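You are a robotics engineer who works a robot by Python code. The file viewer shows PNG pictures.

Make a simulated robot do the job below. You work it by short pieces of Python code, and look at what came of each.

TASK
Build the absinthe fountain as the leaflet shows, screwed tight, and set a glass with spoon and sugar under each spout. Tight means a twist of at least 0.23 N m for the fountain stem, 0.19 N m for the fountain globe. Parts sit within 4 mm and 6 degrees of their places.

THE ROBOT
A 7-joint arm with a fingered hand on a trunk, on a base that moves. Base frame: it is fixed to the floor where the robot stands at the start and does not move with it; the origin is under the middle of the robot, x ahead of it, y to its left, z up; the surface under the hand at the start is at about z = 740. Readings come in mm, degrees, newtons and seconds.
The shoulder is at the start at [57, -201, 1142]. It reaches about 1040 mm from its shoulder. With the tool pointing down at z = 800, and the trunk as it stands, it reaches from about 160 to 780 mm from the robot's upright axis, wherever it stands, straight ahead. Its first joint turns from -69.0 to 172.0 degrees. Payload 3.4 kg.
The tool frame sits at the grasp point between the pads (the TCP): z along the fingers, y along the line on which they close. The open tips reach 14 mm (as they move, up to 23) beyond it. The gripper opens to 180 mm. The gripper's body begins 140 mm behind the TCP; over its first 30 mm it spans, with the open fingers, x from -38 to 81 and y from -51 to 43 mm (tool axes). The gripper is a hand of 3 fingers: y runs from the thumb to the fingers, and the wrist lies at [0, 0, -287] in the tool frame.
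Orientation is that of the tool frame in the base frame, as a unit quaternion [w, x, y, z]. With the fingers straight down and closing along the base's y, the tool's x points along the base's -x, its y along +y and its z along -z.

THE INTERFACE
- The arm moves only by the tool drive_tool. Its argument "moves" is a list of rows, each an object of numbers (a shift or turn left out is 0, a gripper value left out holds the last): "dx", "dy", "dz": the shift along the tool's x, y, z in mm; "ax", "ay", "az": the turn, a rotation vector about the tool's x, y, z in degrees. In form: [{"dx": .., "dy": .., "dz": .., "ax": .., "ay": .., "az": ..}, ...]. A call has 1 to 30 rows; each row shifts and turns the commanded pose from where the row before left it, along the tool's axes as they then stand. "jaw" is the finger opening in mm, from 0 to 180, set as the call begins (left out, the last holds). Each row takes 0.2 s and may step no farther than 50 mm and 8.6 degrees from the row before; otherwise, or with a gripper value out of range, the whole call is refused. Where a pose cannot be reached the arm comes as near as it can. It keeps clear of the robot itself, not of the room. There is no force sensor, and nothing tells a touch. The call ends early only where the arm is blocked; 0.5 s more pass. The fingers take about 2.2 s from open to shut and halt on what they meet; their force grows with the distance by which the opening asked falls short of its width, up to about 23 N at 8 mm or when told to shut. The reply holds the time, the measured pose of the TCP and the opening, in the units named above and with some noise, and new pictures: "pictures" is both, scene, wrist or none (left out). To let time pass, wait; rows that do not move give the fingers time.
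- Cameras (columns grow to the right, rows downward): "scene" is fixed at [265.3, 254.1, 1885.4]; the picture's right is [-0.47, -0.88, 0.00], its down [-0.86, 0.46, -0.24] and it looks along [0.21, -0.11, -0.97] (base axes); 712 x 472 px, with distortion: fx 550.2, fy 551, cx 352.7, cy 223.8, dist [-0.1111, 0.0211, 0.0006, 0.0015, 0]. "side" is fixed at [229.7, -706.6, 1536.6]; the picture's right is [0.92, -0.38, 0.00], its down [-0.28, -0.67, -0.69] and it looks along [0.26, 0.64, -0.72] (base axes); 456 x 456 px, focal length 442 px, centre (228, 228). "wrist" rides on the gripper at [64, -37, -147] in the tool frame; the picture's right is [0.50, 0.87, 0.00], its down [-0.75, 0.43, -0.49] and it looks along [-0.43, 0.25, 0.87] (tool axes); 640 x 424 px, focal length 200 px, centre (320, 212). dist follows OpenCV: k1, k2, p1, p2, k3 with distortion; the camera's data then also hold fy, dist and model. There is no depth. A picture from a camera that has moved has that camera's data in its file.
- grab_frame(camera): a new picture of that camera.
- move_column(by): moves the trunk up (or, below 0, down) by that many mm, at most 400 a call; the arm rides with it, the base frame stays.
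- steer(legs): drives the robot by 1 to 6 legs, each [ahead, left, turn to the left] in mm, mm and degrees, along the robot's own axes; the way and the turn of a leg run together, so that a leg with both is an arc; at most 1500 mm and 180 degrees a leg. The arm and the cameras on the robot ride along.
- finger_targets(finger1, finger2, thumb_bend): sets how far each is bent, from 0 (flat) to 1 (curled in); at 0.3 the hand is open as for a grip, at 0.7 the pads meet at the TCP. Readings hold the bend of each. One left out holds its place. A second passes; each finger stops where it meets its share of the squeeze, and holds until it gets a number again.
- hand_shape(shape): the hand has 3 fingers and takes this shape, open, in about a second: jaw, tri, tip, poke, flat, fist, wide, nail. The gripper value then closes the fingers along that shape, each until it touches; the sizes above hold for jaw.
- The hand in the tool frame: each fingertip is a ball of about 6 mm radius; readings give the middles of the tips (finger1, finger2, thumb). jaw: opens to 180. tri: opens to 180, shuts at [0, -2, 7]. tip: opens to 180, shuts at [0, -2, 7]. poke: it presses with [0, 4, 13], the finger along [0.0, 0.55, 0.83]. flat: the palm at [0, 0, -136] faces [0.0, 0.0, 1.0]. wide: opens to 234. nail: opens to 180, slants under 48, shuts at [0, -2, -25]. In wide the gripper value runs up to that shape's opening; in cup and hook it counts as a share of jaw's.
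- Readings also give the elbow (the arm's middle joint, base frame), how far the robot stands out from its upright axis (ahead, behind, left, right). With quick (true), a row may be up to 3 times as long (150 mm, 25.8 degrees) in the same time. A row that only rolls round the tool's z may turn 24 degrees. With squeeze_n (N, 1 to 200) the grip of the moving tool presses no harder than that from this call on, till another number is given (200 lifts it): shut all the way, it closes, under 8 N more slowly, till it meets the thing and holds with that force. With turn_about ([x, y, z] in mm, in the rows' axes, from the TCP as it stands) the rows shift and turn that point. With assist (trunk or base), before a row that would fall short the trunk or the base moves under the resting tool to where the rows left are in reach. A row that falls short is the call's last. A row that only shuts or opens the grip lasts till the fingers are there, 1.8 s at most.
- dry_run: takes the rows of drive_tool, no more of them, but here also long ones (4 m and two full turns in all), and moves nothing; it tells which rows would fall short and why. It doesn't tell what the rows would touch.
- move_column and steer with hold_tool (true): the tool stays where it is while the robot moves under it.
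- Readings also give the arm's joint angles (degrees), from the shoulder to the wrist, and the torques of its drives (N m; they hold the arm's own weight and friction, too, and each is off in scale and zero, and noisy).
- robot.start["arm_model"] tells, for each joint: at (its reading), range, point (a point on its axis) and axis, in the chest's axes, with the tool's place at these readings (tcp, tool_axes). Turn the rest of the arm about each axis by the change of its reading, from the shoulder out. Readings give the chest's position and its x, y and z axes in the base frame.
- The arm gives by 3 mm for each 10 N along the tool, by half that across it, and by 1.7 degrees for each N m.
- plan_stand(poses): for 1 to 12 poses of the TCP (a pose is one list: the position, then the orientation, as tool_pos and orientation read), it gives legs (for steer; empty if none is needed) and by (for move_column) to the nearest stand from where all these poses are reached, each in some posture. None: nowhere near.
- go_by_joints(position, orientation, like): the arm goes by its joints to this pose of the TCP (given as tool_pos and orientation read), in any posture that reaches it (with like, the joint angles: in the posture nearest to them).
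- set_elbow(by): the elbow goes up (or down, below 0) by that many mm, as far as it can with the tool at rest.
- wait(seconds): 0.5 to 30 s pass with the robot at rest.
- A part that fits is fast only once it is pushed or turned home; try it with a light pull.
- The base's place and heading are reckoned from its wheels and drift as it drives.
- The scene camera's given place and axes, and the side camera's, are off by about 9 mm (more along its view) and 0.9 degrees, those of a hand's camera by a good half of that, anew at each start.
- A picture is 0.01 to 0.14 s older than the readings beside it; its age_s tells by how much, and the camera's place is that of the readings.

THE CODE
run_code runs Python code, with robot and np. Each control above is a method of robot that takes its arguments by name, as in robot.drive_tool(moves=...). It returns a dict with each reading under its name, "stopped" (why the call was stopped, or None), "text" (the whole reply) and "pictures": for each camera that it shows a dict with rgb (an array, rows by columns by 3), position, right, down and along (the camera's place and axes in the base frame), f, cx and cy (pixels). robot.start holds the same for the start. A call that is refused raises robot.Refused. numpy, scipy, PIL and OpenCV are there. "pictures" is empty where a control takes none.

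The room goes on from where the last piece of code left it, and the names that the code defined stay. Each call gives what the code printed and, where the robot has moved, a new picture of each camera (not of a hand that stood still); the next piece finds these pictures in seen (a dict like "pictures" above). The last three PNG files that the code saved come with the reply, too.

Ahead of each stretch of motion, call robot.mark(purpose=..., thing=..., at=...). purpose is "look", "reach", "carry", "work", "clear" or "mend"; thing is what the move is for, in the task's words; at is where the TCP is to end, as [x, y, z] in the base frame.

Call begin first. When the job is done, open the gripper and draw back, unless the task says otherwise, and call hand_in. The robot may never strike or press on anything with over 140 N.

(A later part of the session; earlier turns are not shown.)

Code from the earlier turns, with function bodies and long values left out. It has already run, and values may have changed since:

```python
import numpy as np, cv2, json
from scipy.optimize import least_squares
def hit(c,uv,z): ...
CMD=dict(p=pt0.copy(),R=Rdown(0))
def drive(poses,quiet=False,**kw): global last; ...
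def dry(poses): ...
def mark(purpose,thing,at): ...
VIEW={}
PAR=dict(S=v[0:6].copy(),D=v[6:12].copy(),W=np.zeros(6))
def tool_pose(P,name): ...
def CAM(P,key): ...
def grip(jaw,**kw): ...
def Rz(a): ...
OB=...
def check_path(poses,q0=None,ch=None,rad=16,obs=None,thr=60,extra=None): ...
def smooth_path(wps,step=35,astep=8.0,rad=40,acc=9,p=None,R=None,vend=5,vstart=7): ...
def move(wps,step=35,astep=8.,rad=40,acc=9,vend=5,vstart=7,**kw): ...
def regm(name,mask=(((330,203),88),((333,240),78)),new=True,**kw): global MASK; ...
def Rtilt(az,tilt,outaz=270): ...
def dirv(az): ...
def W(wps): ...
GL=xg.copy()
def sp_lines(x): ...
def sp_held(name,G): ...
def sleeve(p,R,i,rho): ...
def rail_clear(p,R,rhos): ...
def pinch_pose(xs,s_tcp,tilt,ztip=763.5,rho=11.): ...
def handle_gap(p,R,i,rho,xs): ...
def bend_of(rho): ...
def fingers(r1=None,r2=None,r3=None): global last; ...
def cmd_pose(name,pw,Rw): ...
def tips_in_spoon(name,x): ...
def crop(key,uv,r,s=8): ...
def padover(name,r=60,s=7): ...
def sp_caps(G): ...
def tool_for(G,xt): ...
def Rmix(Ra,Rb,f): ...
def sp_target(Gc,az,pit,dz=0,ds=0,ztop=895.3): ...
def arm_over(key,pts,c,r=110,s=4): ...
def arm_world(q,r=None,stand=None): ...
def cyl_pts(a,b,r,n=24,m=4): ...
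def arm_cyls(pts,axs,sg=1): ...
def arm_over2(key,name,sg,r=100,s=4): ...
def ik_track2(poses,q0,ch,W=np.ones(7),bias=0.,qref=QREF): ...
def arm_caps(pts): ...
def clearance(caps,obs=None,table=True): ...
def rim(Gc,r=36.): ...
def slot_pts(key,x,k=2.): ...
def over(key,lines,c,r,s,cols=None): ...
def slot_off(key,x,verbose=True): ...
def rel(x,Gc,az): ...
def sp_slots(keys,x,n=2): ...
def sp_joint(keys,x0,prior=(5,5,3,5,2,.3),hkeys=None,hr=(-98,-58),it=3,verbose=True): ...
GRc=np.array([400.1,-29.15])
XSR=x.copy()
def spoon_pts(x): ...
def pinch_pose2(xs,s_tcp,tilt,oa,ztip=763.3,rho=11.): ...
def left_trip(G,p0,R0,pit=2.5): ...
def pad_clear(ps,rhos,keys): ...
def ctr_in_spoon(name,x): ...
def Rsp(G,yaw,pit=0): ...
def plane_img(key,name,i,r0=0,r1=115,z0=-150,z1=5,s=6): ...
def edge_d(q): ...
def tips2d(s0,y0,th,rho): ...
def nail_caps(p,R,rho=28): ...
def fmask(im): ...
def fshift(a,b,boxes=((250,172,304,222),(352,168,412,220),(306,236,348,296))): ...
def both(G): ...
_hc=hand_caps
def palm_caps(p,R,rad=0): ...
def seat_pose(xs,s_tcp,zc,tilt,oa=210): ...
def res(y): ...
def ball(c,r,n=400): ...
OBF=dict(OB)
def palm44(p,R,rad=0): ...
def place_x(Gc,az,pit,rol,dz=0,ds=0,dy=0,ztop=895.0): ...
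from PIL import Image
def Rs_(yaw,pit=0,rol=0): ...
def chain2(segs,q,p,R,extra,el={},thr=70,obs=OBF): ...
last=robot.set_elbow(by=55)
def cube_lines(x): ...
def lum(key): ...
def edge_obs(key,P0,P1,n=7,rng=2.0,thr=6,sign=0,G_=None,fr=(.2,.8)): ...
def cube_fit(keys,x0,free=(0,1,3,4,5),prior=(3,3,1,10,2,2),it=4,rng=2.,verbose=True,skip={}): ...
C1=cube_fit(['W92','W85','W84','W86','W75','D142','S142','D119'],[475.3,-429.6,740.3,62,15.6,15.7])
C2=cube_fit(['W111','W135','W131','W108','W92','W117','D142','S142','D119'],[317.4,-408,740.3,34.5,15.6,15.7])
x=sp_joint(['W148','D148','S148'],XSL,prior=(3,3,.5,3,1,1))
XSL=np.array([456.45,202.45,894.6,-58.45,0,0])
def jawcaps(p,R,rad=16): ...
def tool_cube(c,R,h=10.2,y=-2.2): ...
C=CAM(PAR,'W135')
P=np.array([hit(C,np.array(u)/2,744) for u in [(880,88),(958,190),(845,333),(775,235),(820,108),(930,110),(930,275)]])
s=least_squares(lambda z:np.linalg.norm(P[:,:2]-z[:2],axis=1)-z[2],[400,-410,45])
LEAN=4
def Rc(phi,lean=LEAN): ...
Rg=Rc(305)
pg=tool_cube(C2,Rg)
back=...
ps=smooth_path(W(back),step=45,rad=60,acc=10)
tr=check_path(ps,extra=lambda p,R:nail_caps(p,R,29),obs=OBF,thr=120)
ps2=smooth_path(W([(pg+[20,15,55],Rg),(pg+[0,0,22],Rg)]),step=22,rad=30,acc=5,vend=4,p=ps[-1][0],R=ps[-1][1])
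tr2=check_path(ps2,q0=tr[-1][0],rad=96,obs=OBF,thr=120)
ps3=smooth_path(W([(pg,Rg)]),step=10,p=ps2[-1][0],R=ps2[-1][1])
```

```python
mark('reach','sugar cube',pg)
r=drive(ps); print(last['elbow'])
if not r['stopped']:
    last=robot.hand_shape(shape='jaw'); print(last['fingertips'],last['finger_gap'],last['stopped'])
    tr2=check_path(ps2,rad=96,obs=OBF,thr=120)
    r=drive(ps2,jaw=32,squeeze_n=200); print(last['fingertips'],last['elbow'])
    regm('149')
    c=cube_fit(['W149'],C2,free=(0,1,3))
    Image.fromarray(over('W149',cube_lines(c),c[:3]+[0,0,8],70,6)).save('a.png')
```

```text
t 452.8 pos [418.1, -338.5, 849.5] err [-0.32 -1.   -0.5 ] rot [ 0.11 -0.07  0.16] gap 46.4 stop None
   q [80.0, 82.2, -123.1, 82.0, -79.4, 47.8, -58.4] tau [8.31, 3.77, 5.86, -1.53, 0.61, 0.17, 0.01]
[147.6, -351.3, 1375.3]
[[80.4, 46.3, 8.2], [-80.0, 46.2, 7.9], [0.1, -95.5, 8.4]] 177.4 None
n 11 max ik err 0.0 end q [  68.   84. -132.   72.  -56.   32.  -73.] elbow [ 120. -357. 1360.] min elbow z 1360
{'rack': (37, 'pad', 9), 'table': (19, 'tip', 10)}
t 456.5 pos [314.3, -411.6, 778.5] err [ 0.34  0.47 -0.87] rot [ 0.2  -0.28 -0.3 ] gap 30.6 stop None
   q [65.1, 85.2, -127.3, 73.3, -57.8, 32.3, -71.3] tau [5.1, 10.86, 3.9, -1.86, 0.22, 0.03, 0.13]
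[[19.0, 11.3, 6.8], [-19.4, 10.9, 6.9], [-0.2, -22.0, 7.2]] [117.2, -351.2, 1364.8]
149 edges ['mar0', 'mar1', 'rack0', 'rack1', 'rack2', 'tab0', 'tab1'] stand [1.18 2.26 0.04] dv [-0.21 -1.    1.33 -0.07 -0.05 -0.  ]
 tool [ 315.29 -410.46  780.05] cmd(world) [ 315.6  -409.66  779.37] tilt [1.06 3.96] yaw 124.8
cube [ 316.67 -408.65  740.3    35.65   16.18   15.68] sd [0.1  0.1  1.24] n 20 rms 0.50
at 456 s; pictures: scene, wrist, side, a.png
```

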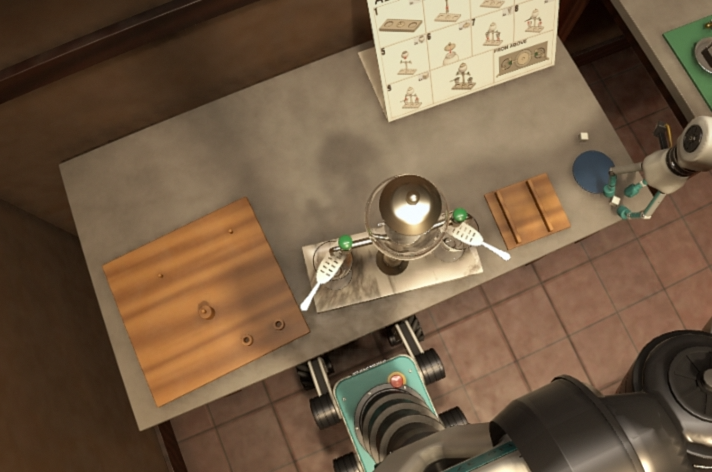

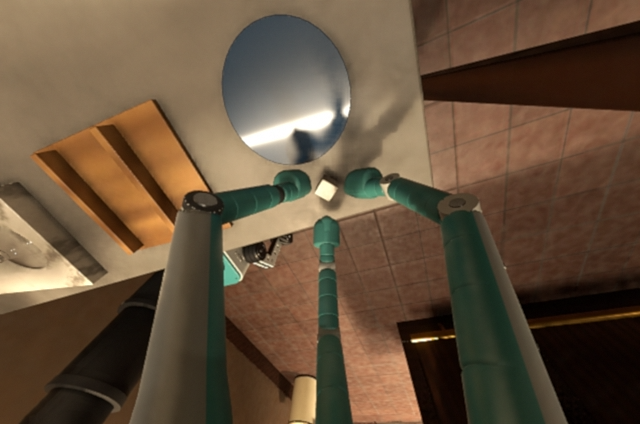

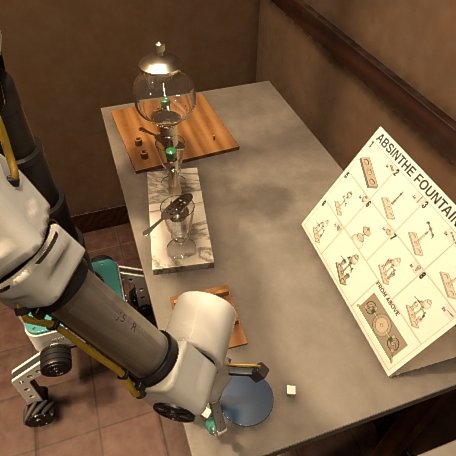

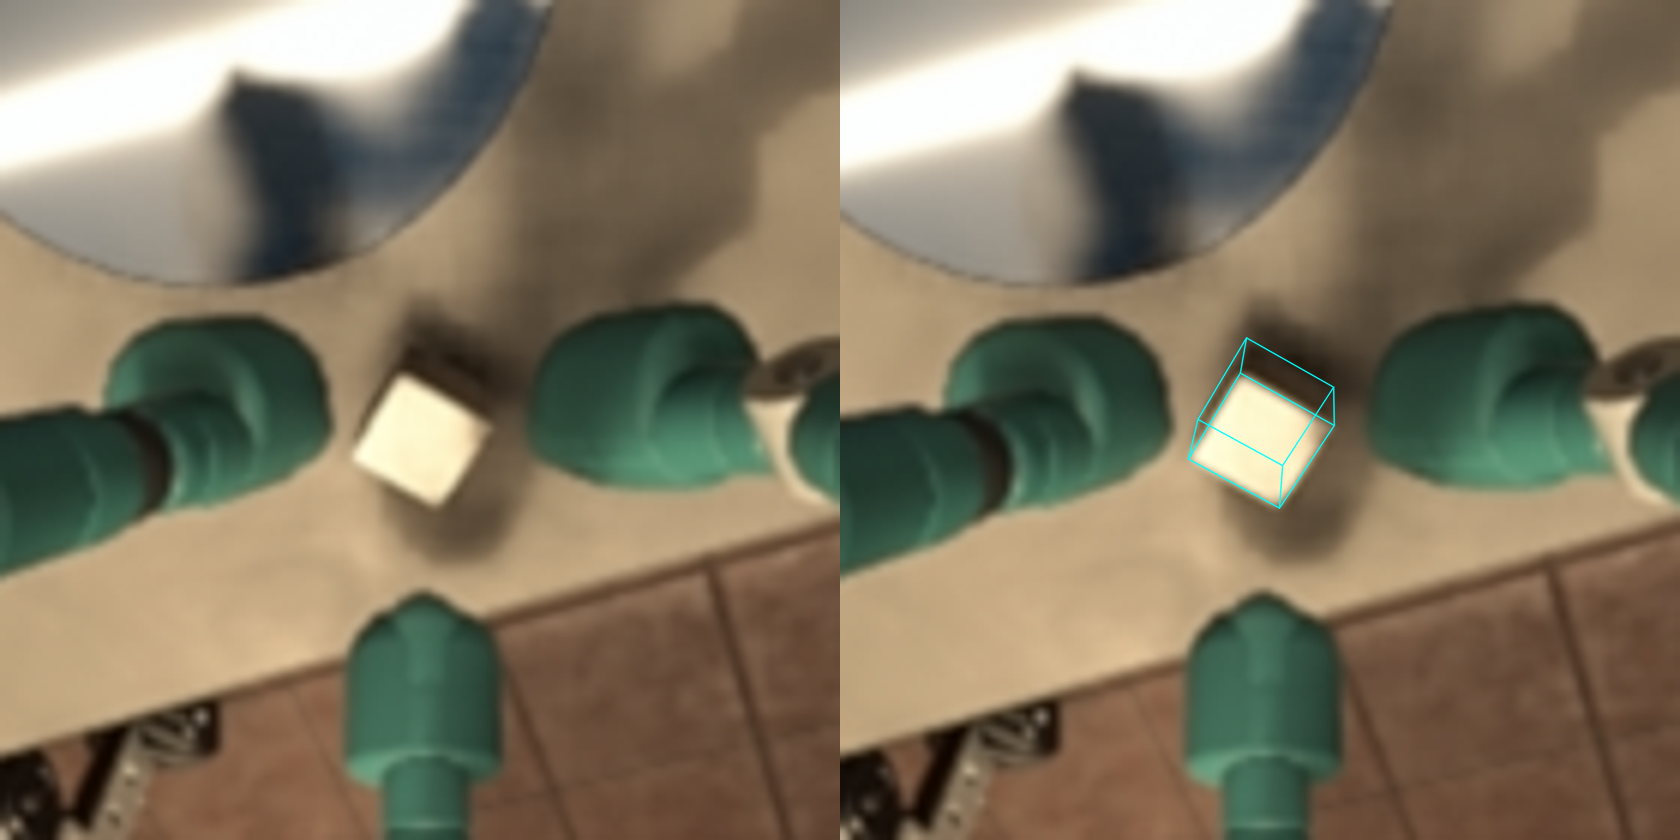

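```python
c2=c.copy(); c2[4]=15.7
pg=tool_cube(c2,Rg,h=10.2); p,R=cmd_pose('149',pg,Rg)
r=move([(p,CMD['R'])],step=9,acc=3,vstart=5,vend=2)
regm('150')
c=cube_fit(['W150'],c2,free=(0,1,3,4))
def cube_intool(name,c):
    p,R=tool_pose(PAR,name); q=R.T@(np.array(c[:3])+[0,0,c[5]/2]-p); ax=R.T@dirv(c[3]); a=(np.degrees(np.arctan2(ax[1],ax[0]))+45)%90-45
    T=np.array(VIEW[name]['r']['fingertips']); print('cube centre in tool',np.round(q,1),'turn %.1f'%a,'tips in cube frame',np.round((p+T@R.T-c[:3])@Rz(c[3]),1).tolist()); return q,a
cube_intool('150',c)
Image.fromarray(over('W150',cube_lines(c),c[:3]+[0,0,8],50,8)).save('a.png')
```

```text
t 458.0 pos [313.7, -411.1, 755.7] err [ 0.24  0.9  -1.  ] rot [ 0.2  -0.28 -0.3 ] gap 31.0 stop None
   q [60.8, 82.1, -127.6, 70.6, -51.2, 29.1, -75.6] tau [5.26, 11.66, 3.39, -2.07, 0.2, 0.03, 0.03]
150 edges ['mar0', 'mar1', 'rack0', 'rack1', 'rack2', 'tab0', 'tab1'] stand [1.17 2.25 0.04] dv [-1.41 -1.09  1.28 -0.07 -0.02  0.01]
 tool [ 313.73 -410.34  756.6 ] cmd(world) [ 315.08 -409.61  756.7 ] tilt [0.95 3.99] yaw 124.8
cube [ 316.54 -408.65  740.3    36.14   16.12   15.68] sd [0.09 0.09 1.08 0.12] n 20 rms 0.37
cube centre in tool [ 0.6 -2.8  8.6] turn -1.4 tips in cube frame [[-14.6, -18.1, 8.0], [-13.3, 20.3, 9.8], [19.1, 0.2, 10.3]]
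at 458 s; pictures: scene, wrist, side, a.png
```

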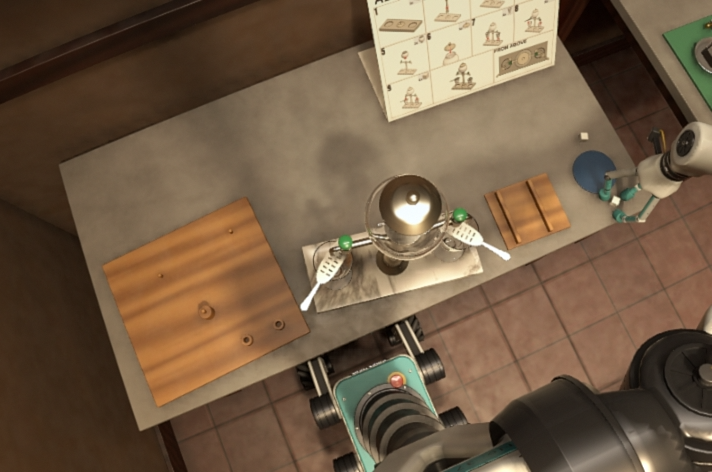

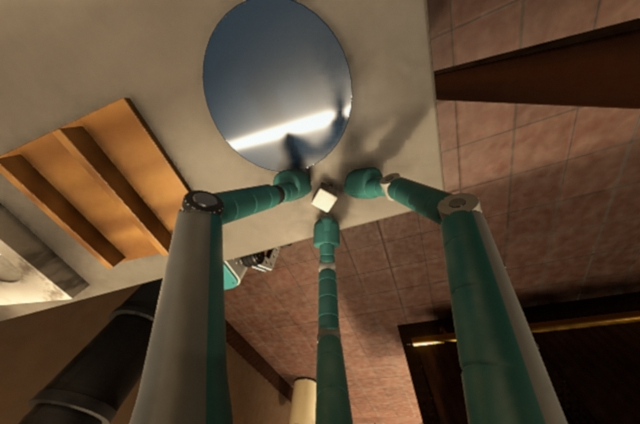

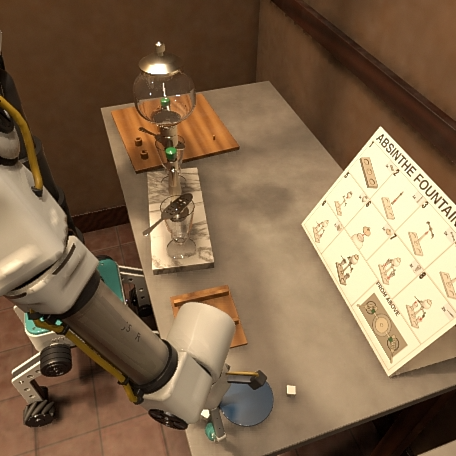

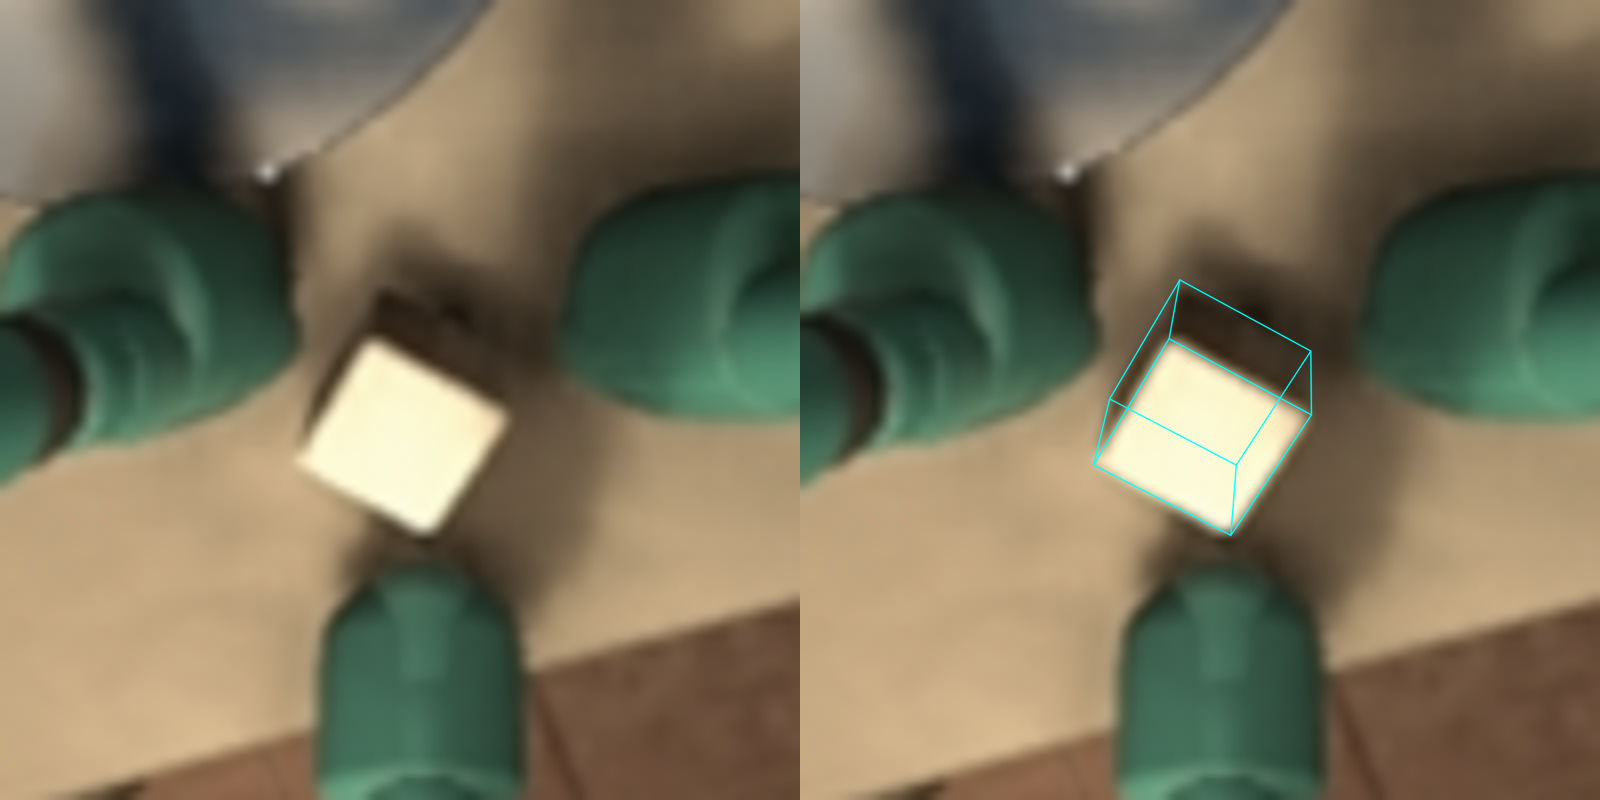

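```python
Z=np.array([0,0,1.])
grip(0,squeeze_n=5)
RR=Rc(301.4); pR=tool_cube(np.r_[GRc[:2],895.],RR,h=9.6); o=dirv(256.4)
mark('carry','sugar cube',pR)
move(W([(pg+Z*50,Rg),(pR+o*130+Z*25,RR),(pR+o*50+Z*18,RR)]),step=45,acc=12,rad=30,vend=14)
move(W([(pR+Z*14,RR),(pR,RR)]),step=14,acc=4,rad=8,vstart=12,vend=2)
R1=Rc(331.5); p1=tool_cube(C1,R1,h=10.2)
mark('clear','sugar cube',pR+o*130+Z*25); grip(32)
move(W([(pR+Z*20,RR),(pR+o*60+Z*24,RR)]),step=20,rad=6,vstart=5,vend=18)
mark('reach','sugar cube',p1)
move(W([(pR+o*140+Z*24,RR),(p1+Z*65,R1),(p1+Z*25,R1)]),step=45,acc=12,rad=30,vstart=20,vend=8)
move(W([(p1,R1)]),step=9,acc=3,vend=2)
grip(0,squeeze_n=5)
RL=Rc(121.4); pL=tool_cube(np.r_[GL[:2],894.8],RL,h=10.2); o=dirv(76.4)
mark('carry','sugar cube',pL)
move(W([(p1+Z*60,R1),((545,-225,900),Rc(350)),((630,-70,930),Rc(375)),((650,55,935),Rc(398)),((640,185,935),Rc(424)),((585,295,935),Rc(450))]),step=47,acc=12,rad=50,vend=20)
if last['elbow'][2]<1325: last=robot.set_elbow(by=1345-last['elbow'][2])
move(W([(pL+o*130+Z*22,RL),(pL+o*50+Z*18,RL)]),step=32,rad=30,vstart=18,vend=14)
move(W([(pL+Z*14,RL),(pL+[-.5,.7,-.8],RL)]),step=14,acc=4,rad=8,vstart=12,vend=2)
mark('clear','sugar cube',pL+o*170+Z*40); grip(32)
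move(W([(pL+Z*20,RL),(pL+o*70+Z*24,RL),(pL+o*170+Z*40,RL)]),step=30,rad=6,vstart=5)
```

```text
t 459.1 pos [313.7, -411.1, 755.7] err [ 0.24  0.9  -1.  ] rot [ 0.2  -0.28 -0.3 ] gap 14.6 stop None
   q [60.8, 82.1, -127.6, 70.6, -51.2, 29.1, -75.6] tau [5.1, 11.84, 3.4, -2.44, 0.42, 0.09, 0.0]
   [[12.8, 6.6, 7.1], [-12.6, 5.5, 6.6], [0.1, -9.6, 6.7]] [0.67, 0.67, 0.67]
t 462.2 pos [383.3, -81.0, 930.9] err [-1.67  0.81  1.43] rot [ 0.08  0.29 -0.07] gap 14.4 stop None
   q [72.3, 78.1, -103.5, 123.2, -109.0, 63.7, 12.6] tau [8.47, 4.58, 6.64, 2.51, 0.86, 0.0, -0.14]
t 464.2 pos [395.0, -33.1, 912.6] err [-1.76  0.12  1.13] rot [0.14 0.39 0.09] gap 14.3 stop None
   q [70.9, 68.9, -104.3, 122.1, -112.7, 63.8, 21.9] tau [9.79, 5.37, 5.64, 1.39, 0.64, 0.01, -0.02]
t 465.5 pos [394.9, -33.2, 912.7] err [-1.86  0.02  1.23] rot [0.14 0.39 0.09] gap 32.3 stop None
   q [70.9, 69.0, -104.3, 122.1, -112.7, 63.8, 21.9] tau [10.78, 5.24, 6.0, 1.6, 0.86, -0.01, -0.08]
   [[18.6, 11.8, 7.3], [-20.1, 11.0, 6.7], [-0.5, -23.2, 6.9]] [0.63, 0.63, 0.63]
t 467.2 pos [381.3, -91.4, 936.4] err [-1.31  0.13  0.93] rot [0.14 0.39 0.09] gap 32.8 stop None
   q [72.0, 80.0, -102.8, 123.0, -108.1, 63.6, 10.2] tau [8.5, 6.16, 6.46, 0.89, 0.84, 0.25, -0.03]
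t 470.3 pos [473.2, -434.8, 781.6] err [ 0.39 -0.12 -0.77] rot [ 0.34 -0.06 -0.09] gap 32.8 stop None
   q [56.6, 65.6, -106.4, 44.4, -58.5, 51.4, -98.4] tau [11.37, 13.71, 3.89, -3.05, 0.47, 0.2, 0.08]
t 472.0 pos [472.8, -433.2, 757.1] err [-0.01  1.48 -0.27] rot [ 0.36  0.05 -0.2 ] gap 32.8 stop None
   q [52.8, 62.2, -105.3, 39.0, -55.3, 50.6, -101.6] tau [11.12, 13.93, 3.26, -3.2, 0.62, 0.14, 0.03]
t 473.2 pos [473.3, -435.3, 758.3] err [ 0.49 -0.62  0.93] rot [ 0.36  0.05 -0.2 ] gap 17.1 stop None
   q [52.7, 62.2, -105.2, 38.8, -55.2, 50.7, -101.7] tau [11.3, 14.12, 3.9, -3.8, 0.79, 0.25, 0.02]
   [[13.0, 6.3, 6.5], [-11.9, 6.7, 7.6], [0.7, -13.2, 7.2]] [0.66, 0.67, 0.66]
t 479.0 pos [582.6, 291.6, 934.7] err [-1.27 -0.81 -0.3 ] rot [-0.25  0.09  0.04] gap 15.8 stop None
   q [82.0, 5.6, -107.9, 74.0, -91.5, 73.7, -115.2] tau [19.54, 0.67, 6.87, -1.12, 0.79, 0.08, -0.04]
t 481.0 pos [468.2, 248.9, 929.2] err [-1.15 -1.22 -0.67] rot [0.04 0.17 0.01] gap 15.8 stop None
   q [84.9, 12.0, -113.7, 99.8, -99.3, 70.8, -125.7] tau [17.74, 0.07, 7.36, -0.36, 0.89, 0.11, -0.03]
t 482.7 pos [456.8, 201.6, 911.9] err [-0.26 -0.63  0.83] rot [-0.16  0.27 -0.09] gap 16.4 stop None
   q [84.3, 18.2, -116.3, 104.1, -102.6, 68.7, -126.4] tau [17.39, 0.73, 7.07, 0.76, 0.61, 0.1, -0.03]
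t 484.0 pos [457.1, 201.4, 911.7] err [ 0.04 -0.83  0.63] rot [-0.16  0.27 -0.09] gap 33.7 stop None
   q [84.3, 18.2, -116.3, 104.0, -102.6, 68.6, -126.4] tau [17.22, -0.38, 7.56, 0.92, 0.91, 0.06, 0.02]
   [[19.4, 10.7, 6.6], [-18.8, 12.0, 7.7], [0.1, -23.2, 6.6]] [0.63, 0.63, 0.62]
t 486.4 pos [496.6, 366.9, 952.8] err [-1.05  0.17  0.93] rot [ 0.2   0.21 -0.09] gap 33.6 stop None
   q [83.3, -3.2, -108.3, 82.3, -94.0, 75.4, -129.1] tau [17.8, -0.3, 7.89, -0.29, 0.75, 0.11, 0.15]
at 486 s; pictures: scene, wrist, side
```

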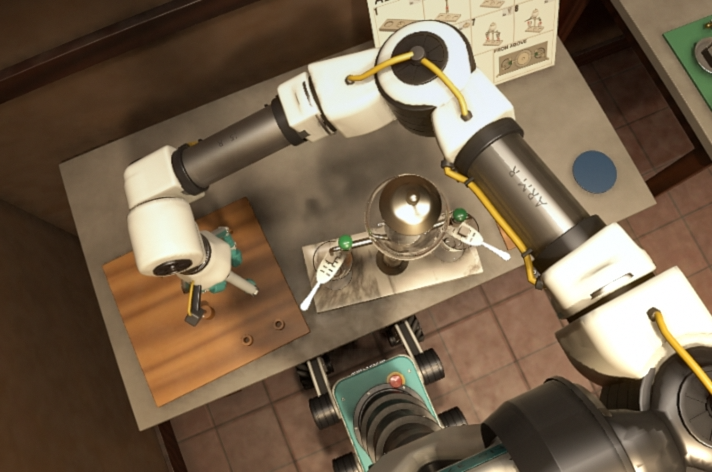

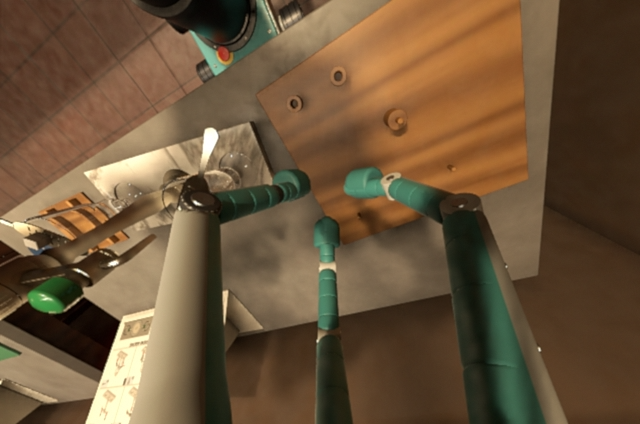

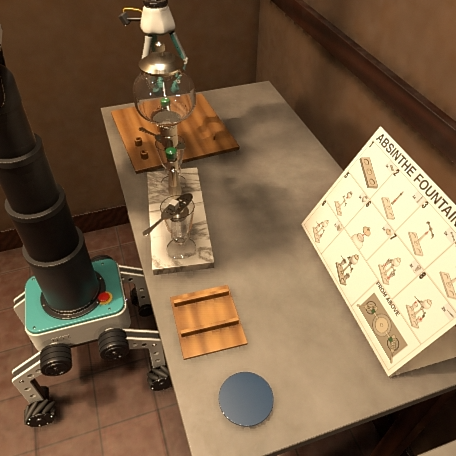

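Request:
hand_in()

```text
Handed in.
```

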